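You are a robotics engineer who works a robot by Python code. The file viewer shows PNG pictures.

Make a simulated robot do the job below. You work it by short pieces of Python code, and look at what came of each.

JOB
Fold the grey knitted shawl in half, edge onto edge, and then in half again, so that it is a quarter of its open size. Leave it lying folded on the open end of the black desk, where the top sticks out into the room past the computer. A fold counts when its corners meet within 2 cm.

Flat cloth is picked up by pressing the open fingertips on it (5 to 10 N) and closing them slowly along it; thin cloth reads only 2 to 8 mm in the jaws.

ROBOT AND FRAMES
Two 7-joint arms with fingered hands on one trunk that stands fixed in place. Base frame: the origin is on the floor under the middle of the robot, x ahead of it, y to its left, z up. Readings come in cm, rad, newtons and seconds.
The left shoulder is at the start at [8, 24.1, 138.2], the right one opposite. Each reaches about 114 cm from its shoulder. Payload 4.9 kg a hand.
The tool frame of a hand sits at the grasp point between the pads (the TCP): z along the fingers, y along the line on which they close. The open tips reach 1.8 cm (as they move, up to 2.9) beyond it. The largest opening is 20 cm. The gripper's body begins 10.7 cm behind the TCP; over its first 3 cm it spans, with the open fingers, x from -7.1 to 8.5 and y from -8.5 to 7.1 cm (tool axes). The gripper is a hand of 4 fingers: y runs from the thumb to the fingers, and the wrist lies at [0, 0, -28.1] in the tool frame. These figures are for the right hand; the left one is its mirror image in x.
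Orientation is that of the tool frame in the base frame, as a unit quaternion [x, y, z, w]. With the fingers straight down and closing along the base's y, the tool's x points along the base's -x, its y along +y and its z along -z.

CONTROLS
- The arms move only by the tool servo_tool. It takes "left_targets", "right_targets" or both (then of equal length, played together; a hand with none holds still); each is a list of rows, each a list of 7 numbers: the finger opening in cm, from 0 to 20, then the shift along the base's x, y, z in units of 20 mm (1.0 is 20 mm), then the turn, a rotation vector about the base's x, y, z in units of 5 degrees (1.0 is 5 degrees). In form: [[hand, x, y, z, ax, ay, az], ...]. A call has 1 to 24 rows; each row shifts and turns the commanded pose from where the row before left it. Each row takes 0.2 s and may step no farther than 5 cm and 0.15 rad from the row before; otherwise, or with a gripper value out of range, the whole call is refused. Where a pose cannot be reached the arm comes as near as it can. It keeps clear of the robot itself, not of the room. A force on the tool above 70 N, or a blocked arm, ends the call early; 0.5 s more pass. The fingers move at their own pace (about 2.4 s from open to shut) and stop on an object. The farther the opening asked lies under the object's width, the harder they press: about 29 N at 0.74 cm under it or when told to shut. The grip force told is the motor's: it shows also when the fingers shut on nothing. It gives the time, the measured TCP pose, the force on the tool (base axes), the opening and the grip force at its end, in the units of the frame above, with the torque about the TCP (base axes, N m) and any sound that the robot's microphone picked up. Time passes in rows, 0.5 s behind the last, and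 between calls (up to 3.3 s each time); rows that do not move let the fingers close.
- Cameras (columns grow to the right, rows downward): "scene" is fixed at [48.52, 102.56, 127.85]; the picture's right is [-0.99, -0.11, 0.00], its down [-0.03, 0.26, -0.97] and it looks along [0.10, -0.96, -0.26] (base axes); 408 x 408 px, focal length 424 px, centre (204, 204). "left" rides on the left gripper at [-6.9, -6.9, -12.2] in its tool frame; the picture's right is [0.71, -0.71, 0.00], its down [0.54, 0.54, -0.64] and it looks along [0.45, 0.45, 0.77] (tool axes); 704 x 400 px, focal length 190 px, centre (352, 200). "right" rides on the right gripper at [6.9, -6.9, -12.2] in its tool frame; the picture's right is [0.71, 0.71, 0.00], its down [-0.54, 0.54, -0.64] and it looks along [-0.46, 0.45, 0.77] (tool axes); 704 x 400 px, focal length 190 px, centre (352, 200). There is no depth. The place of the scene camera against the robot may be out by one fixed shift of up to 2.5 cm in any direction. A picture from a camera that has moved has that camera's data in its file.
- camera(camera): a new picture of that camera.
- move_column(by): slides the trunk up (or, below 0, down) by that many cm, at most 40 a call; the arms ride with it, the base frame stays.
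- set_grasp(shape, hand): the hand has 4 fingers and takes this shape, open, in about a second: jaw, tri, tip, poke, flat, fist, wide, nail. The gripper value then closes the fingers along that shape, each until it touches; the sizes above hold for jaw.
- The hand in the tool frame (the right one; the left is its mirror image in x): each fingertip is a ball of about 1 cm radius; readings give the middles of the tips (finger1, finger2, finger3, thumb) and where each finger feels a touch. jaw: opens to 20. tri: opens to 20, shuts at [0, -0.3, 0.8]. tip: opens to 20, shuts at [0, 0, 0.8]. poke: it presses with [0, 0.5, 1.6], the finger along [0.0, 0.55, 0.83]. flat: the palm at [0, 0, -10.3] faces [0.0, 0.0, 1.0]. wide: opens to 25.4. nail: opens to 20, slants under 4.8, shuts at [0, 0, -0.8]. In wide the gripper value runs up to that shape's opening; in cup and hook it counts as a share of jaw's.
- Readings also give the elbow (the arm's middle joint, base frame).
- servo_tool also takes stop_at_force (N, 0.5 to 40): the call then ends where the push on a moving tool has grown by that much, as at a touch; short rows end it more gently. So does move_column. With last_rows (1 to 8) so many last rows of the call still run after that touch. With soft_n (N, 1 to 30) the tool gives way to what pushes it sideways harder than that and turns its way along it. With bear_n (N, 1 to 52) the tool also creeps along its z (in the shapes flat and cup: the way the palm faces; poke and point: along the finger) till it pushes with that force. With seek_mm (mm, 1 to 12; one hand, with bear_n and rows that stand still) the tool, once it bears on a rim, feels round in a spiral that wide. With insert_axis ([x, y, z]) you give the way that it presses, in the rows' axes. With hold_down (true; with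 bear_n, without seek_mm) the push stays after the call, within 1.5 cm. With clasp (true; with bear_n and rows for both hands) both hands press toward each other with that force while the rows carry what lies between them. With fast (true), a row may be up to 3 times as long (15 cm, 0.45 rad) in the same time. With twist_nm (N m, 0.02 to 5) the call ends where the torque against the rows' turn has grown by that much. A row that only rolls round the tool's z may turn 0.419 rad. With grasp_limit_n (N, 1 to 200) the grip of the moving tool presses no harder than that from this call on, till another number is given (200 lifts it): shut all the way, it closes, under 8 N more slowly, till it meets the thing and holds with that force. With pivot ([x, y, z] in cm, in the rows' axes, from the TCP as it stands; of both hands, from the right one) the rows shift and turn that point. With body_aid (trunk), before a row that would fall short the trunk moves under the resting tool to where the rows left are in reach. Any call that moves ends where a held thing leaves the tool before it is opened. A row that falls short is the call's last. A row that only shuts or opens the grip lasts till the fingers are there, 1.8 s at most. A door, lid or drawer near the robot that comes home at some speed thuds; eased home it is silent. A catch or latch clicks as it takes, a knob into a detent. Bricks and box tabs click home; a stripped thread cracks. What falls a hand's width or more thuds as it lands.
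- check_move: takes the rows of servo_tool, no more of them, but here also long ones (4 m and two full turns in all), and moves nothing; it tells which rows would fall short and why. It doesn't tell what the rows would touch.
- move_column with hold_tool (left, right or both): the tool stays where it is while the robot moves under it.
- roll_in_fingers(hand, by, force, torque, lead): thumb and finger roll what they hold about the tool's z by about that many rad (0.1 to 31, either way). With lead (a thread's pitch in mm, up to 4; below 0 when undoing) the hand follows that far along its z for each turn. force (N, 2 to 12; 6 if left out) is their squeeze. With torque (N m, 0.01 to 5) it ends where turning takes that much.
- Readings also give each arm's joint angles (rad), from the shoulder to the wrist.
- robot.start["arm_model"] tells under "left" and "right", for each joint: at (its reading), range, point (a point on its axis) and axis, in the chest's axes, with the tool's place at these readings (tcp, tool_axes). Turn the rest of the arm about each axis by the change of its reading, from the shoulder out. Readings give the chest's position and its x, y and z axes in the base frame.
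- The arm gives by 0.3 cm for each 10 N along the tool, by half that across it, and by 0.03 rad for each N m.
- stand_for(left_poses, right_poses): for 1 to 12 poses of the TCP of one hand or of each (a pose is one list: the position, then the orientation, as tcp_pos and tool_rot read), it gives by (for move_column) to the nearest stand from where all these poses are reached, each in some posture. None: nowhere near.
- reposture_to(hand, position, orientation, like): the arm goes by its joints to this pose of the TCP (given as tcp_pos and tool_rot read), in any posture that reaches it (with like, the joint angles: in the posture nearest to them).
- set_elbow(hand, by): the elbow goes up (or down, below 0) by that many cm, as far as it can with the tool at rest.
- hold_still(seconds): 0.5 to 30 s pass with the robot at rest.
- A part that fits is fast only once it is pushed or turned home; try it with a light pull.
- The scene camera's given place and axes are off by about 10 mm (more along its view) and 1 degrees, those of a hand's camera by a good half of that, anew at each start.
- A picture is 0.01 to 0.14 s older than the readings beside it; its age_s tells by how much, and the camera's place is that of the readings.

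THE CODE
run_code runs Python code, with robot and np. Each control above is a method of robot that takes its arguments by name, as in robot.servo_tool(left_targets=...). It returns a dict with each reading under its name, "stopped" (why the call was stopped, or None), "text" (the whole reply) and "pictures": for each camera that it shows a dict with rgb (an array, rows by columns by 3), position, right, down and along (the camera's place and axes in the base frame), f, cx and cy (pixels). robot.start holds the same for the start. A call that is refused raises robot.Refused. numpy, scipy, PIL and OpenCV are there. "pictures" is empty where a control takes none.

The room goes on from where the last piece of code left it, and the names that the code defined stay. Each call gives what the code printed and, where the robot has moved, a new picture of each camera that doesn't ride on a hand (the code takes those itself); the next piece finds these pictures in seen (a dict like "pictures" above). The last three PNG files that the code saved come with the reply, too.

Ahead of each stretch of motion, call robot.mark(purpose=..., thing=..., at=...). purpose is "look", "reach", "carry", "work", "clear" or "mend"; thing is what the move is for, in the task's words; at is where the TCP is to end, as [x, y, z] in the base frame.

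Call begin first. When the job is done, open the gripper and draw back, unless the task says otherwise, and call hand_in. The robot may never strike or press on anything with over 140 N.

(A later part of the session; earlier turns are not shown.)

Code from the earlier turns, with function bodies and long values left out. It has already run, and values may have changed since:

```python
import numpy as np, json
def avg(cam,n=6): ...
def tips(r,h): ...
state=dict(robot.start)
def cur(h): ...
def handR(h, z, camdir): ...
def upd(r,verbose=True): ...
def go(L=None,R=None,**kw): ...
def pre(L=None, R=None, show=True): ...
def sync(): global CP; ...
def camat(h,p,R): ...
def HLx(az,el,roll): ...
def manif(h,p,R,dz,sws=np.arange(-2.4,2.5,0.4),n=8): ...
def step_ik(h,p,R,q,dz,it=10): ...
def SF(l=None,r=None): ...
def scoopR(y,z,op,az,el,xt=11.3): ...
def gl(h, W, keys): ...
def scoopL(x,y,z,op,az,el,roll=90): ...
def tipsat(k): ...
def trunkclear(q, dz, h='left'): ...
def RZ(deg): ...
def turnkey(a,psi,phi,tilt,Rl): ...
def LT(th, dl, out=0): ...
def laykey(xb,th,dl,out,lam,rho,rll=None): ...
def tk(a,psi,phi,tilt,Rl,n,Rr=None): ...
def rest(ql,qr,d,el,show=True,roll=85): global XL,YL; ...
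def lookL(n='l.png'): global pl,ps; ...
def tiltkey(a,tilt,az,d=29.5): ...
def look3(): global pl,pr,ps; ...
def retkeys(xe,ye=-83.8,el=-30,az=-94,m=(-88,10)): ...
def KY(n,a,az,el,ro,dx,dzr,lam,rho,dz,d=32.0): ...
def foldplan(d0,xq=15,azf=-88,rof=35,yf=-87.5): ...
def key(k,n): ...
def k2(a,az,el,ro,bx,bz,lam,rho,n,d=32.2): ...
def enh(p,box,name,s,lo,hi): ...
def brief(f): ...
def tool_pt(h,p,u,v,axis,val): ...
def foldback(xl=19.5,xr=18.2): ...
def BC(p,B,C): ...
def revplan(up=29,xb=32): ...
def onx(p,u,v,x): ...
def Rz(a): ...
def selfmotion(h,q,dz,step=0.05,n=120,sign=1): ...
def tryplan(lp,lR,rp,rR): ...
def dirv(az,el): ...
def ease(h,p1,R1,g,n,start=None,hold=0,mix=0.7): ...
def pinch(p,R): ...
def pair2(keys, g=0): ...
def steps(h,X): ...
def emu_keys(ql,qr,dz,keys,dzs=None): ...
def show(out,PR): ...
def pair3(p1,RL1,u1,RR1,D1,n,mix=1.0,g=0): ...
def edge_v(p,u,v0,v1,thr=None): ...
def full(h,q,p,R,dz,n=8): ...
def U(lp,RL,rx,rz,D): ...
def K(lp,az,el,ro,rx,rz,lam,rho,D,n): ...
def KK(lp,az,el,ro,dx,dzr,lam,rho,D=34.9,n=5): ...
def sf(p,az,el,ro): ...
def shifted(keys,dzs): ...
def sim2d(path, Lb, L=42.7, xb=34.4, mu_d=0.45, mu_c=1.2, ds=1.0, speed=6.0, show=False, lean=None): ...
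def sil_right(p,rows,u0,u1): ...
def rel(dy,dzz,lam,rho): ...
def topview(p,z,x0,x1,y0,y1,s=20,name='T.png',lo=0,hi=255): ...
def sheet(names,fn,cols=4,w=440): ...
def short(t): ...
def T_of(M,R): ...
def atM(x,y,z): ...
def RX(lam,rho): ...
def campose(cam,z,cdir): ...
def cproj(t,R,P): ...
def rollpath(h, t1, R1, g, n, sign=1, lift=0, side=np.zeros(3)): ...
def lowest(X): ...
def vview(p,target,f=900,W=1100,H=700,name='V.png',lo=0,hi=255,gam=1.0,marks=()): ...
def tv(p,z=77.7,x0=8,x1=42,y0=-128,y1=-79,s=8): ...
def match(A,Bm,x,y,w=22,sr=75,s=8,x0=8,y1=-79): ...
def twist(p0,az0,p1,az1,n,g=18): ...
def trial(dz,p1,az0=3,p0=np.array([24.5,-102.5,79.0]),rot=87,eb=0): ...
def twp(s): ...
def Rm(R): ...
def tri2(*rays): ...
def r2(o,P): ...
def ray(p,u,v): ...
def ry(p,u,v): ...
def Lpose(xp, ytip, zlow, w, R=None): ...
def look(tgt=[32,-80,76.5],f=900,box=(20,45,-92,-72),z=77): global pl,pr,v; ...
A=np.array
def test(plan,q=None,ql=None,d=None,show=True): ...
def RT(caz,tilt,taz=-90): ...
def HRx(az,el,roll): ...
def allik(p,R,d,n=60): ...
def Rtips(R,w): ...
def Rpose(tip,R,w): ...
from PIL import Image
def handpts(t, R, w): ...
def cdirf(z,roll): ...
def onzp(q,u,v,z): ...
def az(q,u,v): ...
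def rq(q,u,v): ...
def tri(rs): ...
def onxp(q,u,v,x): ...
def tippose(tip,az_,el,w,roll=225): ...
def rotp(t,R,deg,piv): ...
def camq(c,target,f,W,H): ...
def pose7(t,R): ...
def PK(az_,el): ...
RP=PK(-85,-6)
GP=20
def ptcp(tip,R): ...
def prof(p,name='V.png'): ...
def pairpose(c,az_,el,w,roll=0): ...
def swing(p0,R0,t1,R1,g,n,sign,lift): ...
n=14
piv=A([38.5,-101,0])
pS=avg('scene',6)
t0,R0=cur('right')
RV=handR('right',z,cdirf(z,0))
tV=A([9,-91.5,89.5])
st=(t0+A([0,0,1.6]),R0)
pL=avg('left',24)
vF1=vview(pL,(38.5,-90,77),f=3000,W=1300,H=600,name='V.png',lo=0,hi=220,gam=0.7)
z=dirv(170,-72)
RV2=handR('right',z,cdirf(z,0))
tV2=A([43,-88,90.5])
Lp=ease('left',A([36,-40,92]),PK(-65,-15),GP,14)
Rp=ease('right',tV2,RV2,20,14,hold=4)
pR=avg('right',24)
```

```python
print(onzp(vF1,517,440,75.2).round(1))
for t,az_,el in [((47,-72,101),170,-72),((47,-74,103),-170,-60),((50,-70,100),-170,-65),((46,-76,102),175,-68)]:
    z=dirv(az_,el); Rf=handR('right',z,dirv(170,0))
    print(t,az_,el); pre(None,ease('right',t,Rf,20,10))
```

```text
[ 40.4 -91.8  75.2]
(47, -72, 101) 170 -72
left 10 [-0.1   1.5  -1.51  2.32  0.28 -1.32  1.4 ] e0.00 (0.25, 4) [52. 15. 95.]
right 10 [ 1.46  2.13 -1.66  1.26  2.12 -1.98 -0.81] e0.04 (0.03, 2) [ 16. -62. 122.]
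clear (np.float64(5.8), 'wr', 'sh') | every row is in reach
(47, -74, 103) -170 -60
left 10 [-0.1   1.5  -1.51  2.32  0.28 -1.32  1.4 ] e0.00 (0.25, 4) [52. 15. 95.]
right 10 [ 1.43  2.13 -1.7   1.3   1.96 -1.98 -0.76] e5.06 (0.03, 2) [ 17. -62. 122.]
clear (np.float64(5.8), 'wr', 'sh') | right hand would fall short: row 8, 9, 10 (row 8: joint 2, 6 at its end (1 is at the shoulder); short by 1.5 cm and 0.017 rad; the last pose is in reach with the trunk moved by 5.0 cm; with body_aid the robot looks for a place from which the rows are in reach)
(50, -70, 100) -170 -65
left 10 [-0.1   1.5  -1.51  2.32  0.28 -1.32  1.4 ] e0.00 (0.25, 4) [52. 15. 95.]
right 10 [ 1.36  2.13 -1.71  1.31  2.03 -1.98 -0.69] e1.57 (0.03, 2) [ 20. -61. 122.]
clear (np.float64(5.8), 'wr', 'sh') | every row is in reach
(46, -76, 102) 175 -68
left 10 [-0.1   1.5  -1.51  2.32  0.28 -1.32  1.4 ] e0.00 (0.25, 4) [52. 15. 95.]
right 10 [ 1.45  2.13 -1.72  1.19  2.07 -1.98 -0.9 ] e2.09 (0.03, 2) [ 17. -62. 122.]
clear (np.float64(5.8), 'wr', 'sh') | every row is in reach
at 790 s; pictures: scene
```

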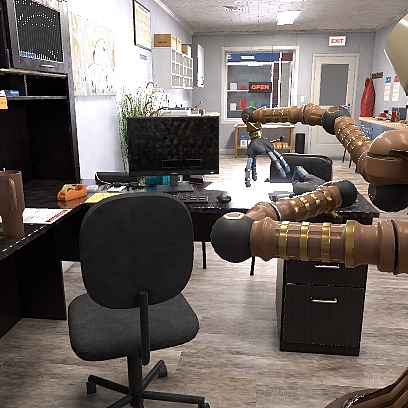

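```python
z=dirv(170,-74); Rf=handR('right',z,dirv(170,0)); tf=A([47,-72,100])
Rp=ease('right',tf,Rf,20,9)
pre(None,Rp)
robot.mark(purpose='clear',thing='grey knitted shawl',at=[float(v) for v in tf])
r=go(None,Rp)
r=upd(robot.set_grasp(shape='jaw',hand='left'))
pR=avg('right',12)
Image.fromarray(pR['rgb']).resize((1408,800),Image.BICUBIC).save('R.png')
topview(pR,77.6,-8,60,-125,-78,s=18,name='T.png',lo=20,hi=240)
pS=avg('scene',8)
s0=robot.start['pictures']['scene']['rgb']
Image.fromarray(np.hstack([s0,pS['rgb']])).resize((1632,816),Image.BICUBIC).save('S.png')
```

```text
left 9 [-0.1   1.5  -1.51  2.32  0.28 -1.32  1.4 ] e0.00 (0.25, 4) [52. 15. 95.]
right 9 [ 1.49  2.13 -1.65  1.31  2.13 -1.92 -0.8 ] e0.04 (0.03, 2) [ 15. -62. 122.]
clear (np.float64(5.8), 'wr', 'sh') | every row is in reach
t 792.6 stopped None dz -39.6
  left [35.7, -40.03, 92.01] q [-0.1   1.5  -1.51  2.32  0.28 -1.32  1.4 ] el [51.8, 15.2, 95.49] w 0.0 gf 0.1 F [-0.9, -0.6, 1.1]
  right [46.83, -72.12, 100.35] q [ 1.51  2.15 -1.66  1.32  2.13 -1.91 -0.81] el [14.3, -61.46, 122.54] w 19.98 gf 0.1 F [0.2, -0.6, 0.9]
   ["right joints allow a turn about the tool's z of: [3.84, -2.094]", 'stops so far: 1']
t 793.5 stopped None dz -39.6
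  left [35.72, -40.04, 92.0] q [-0.1   1.5  -1.51  2.32  0.28 -1.32  1.4 ] el [51.8, 15.2, 95.49] w 19.17 gf 0.1 F [0.0, -0.2, 0.6]
  right [46.87, -72.13, 100.32] q [ 1.51  2.15 -1.66  1.32  2.13 -1.91 -0.82] el [14.35, -61.47, 122.75] w 19.98 gf 0.0 F [0.4, -0.9, -0.1]
   ['stops so far: 1']
at 794 s; pictures: scene, R.png, T.png, S.png
```

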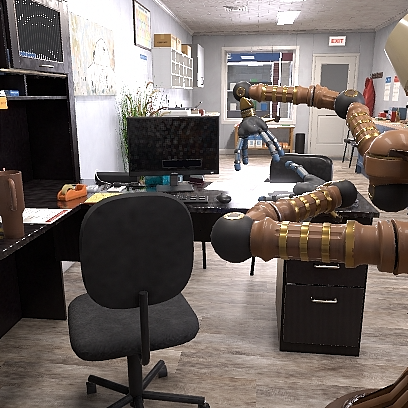

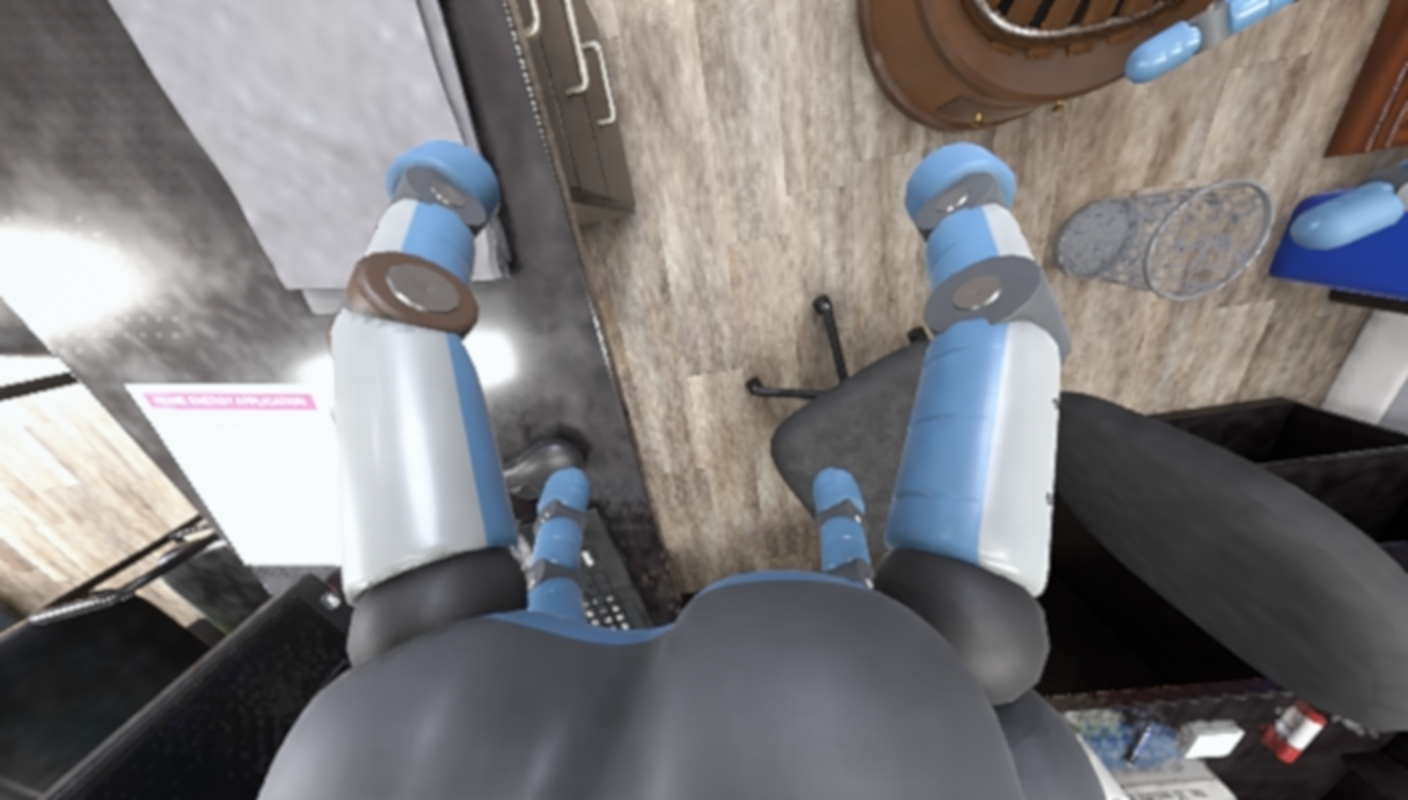

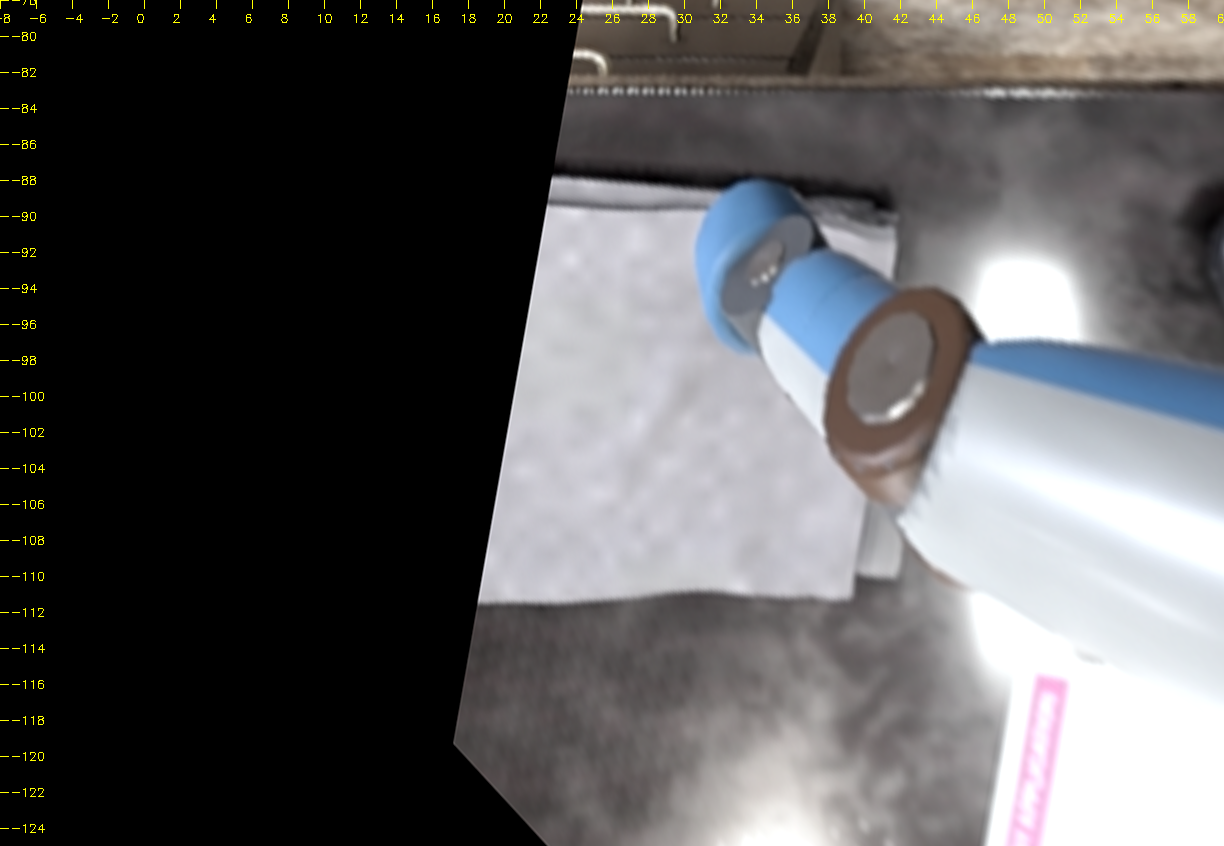

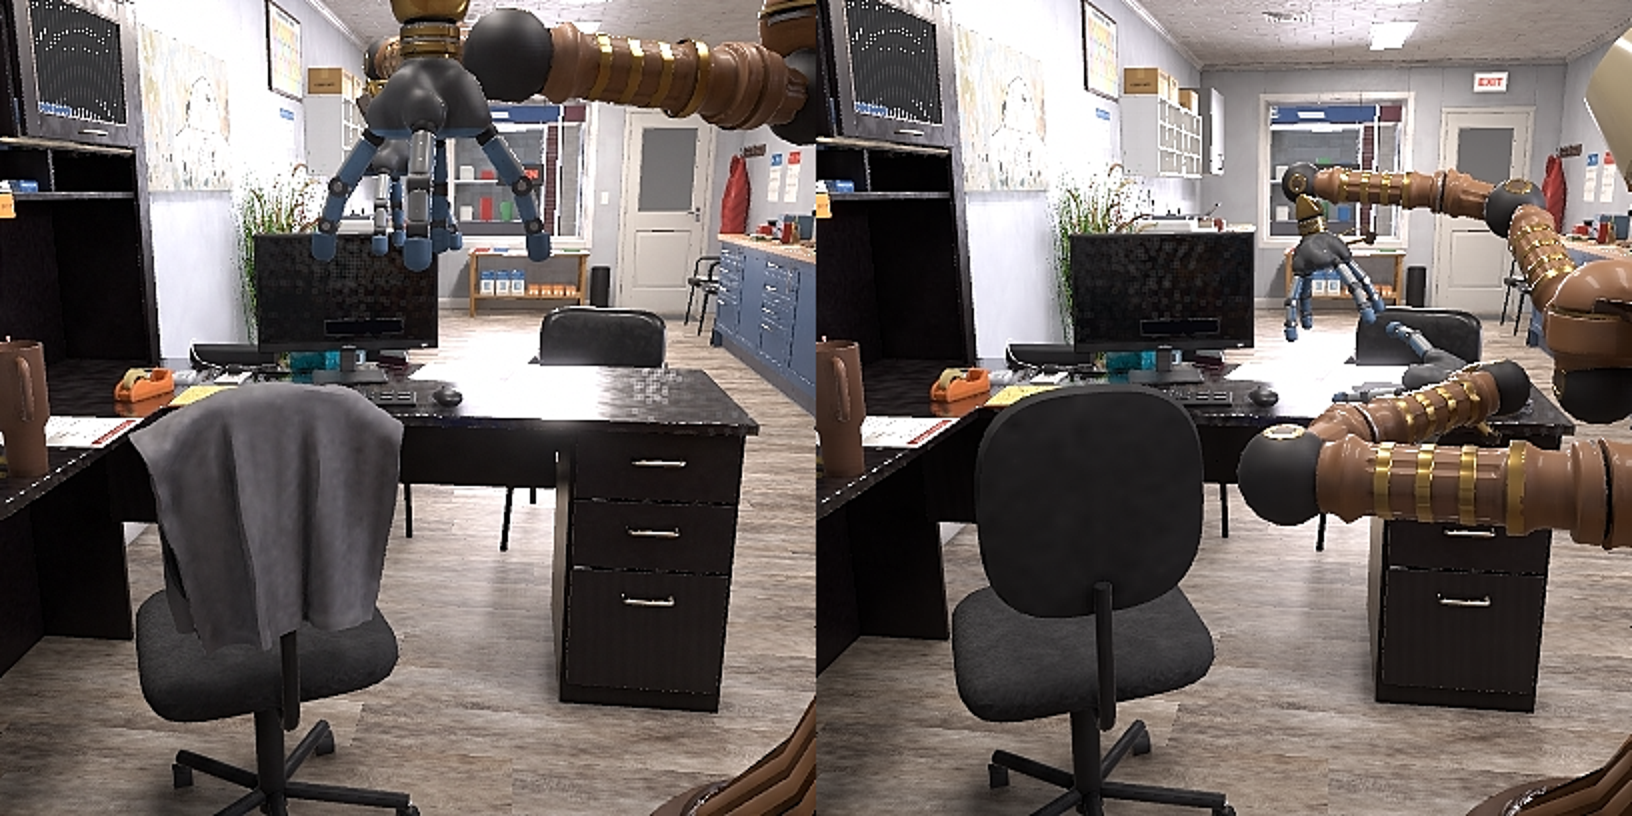

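Request:
hand_in()

```text
Handed in.
```

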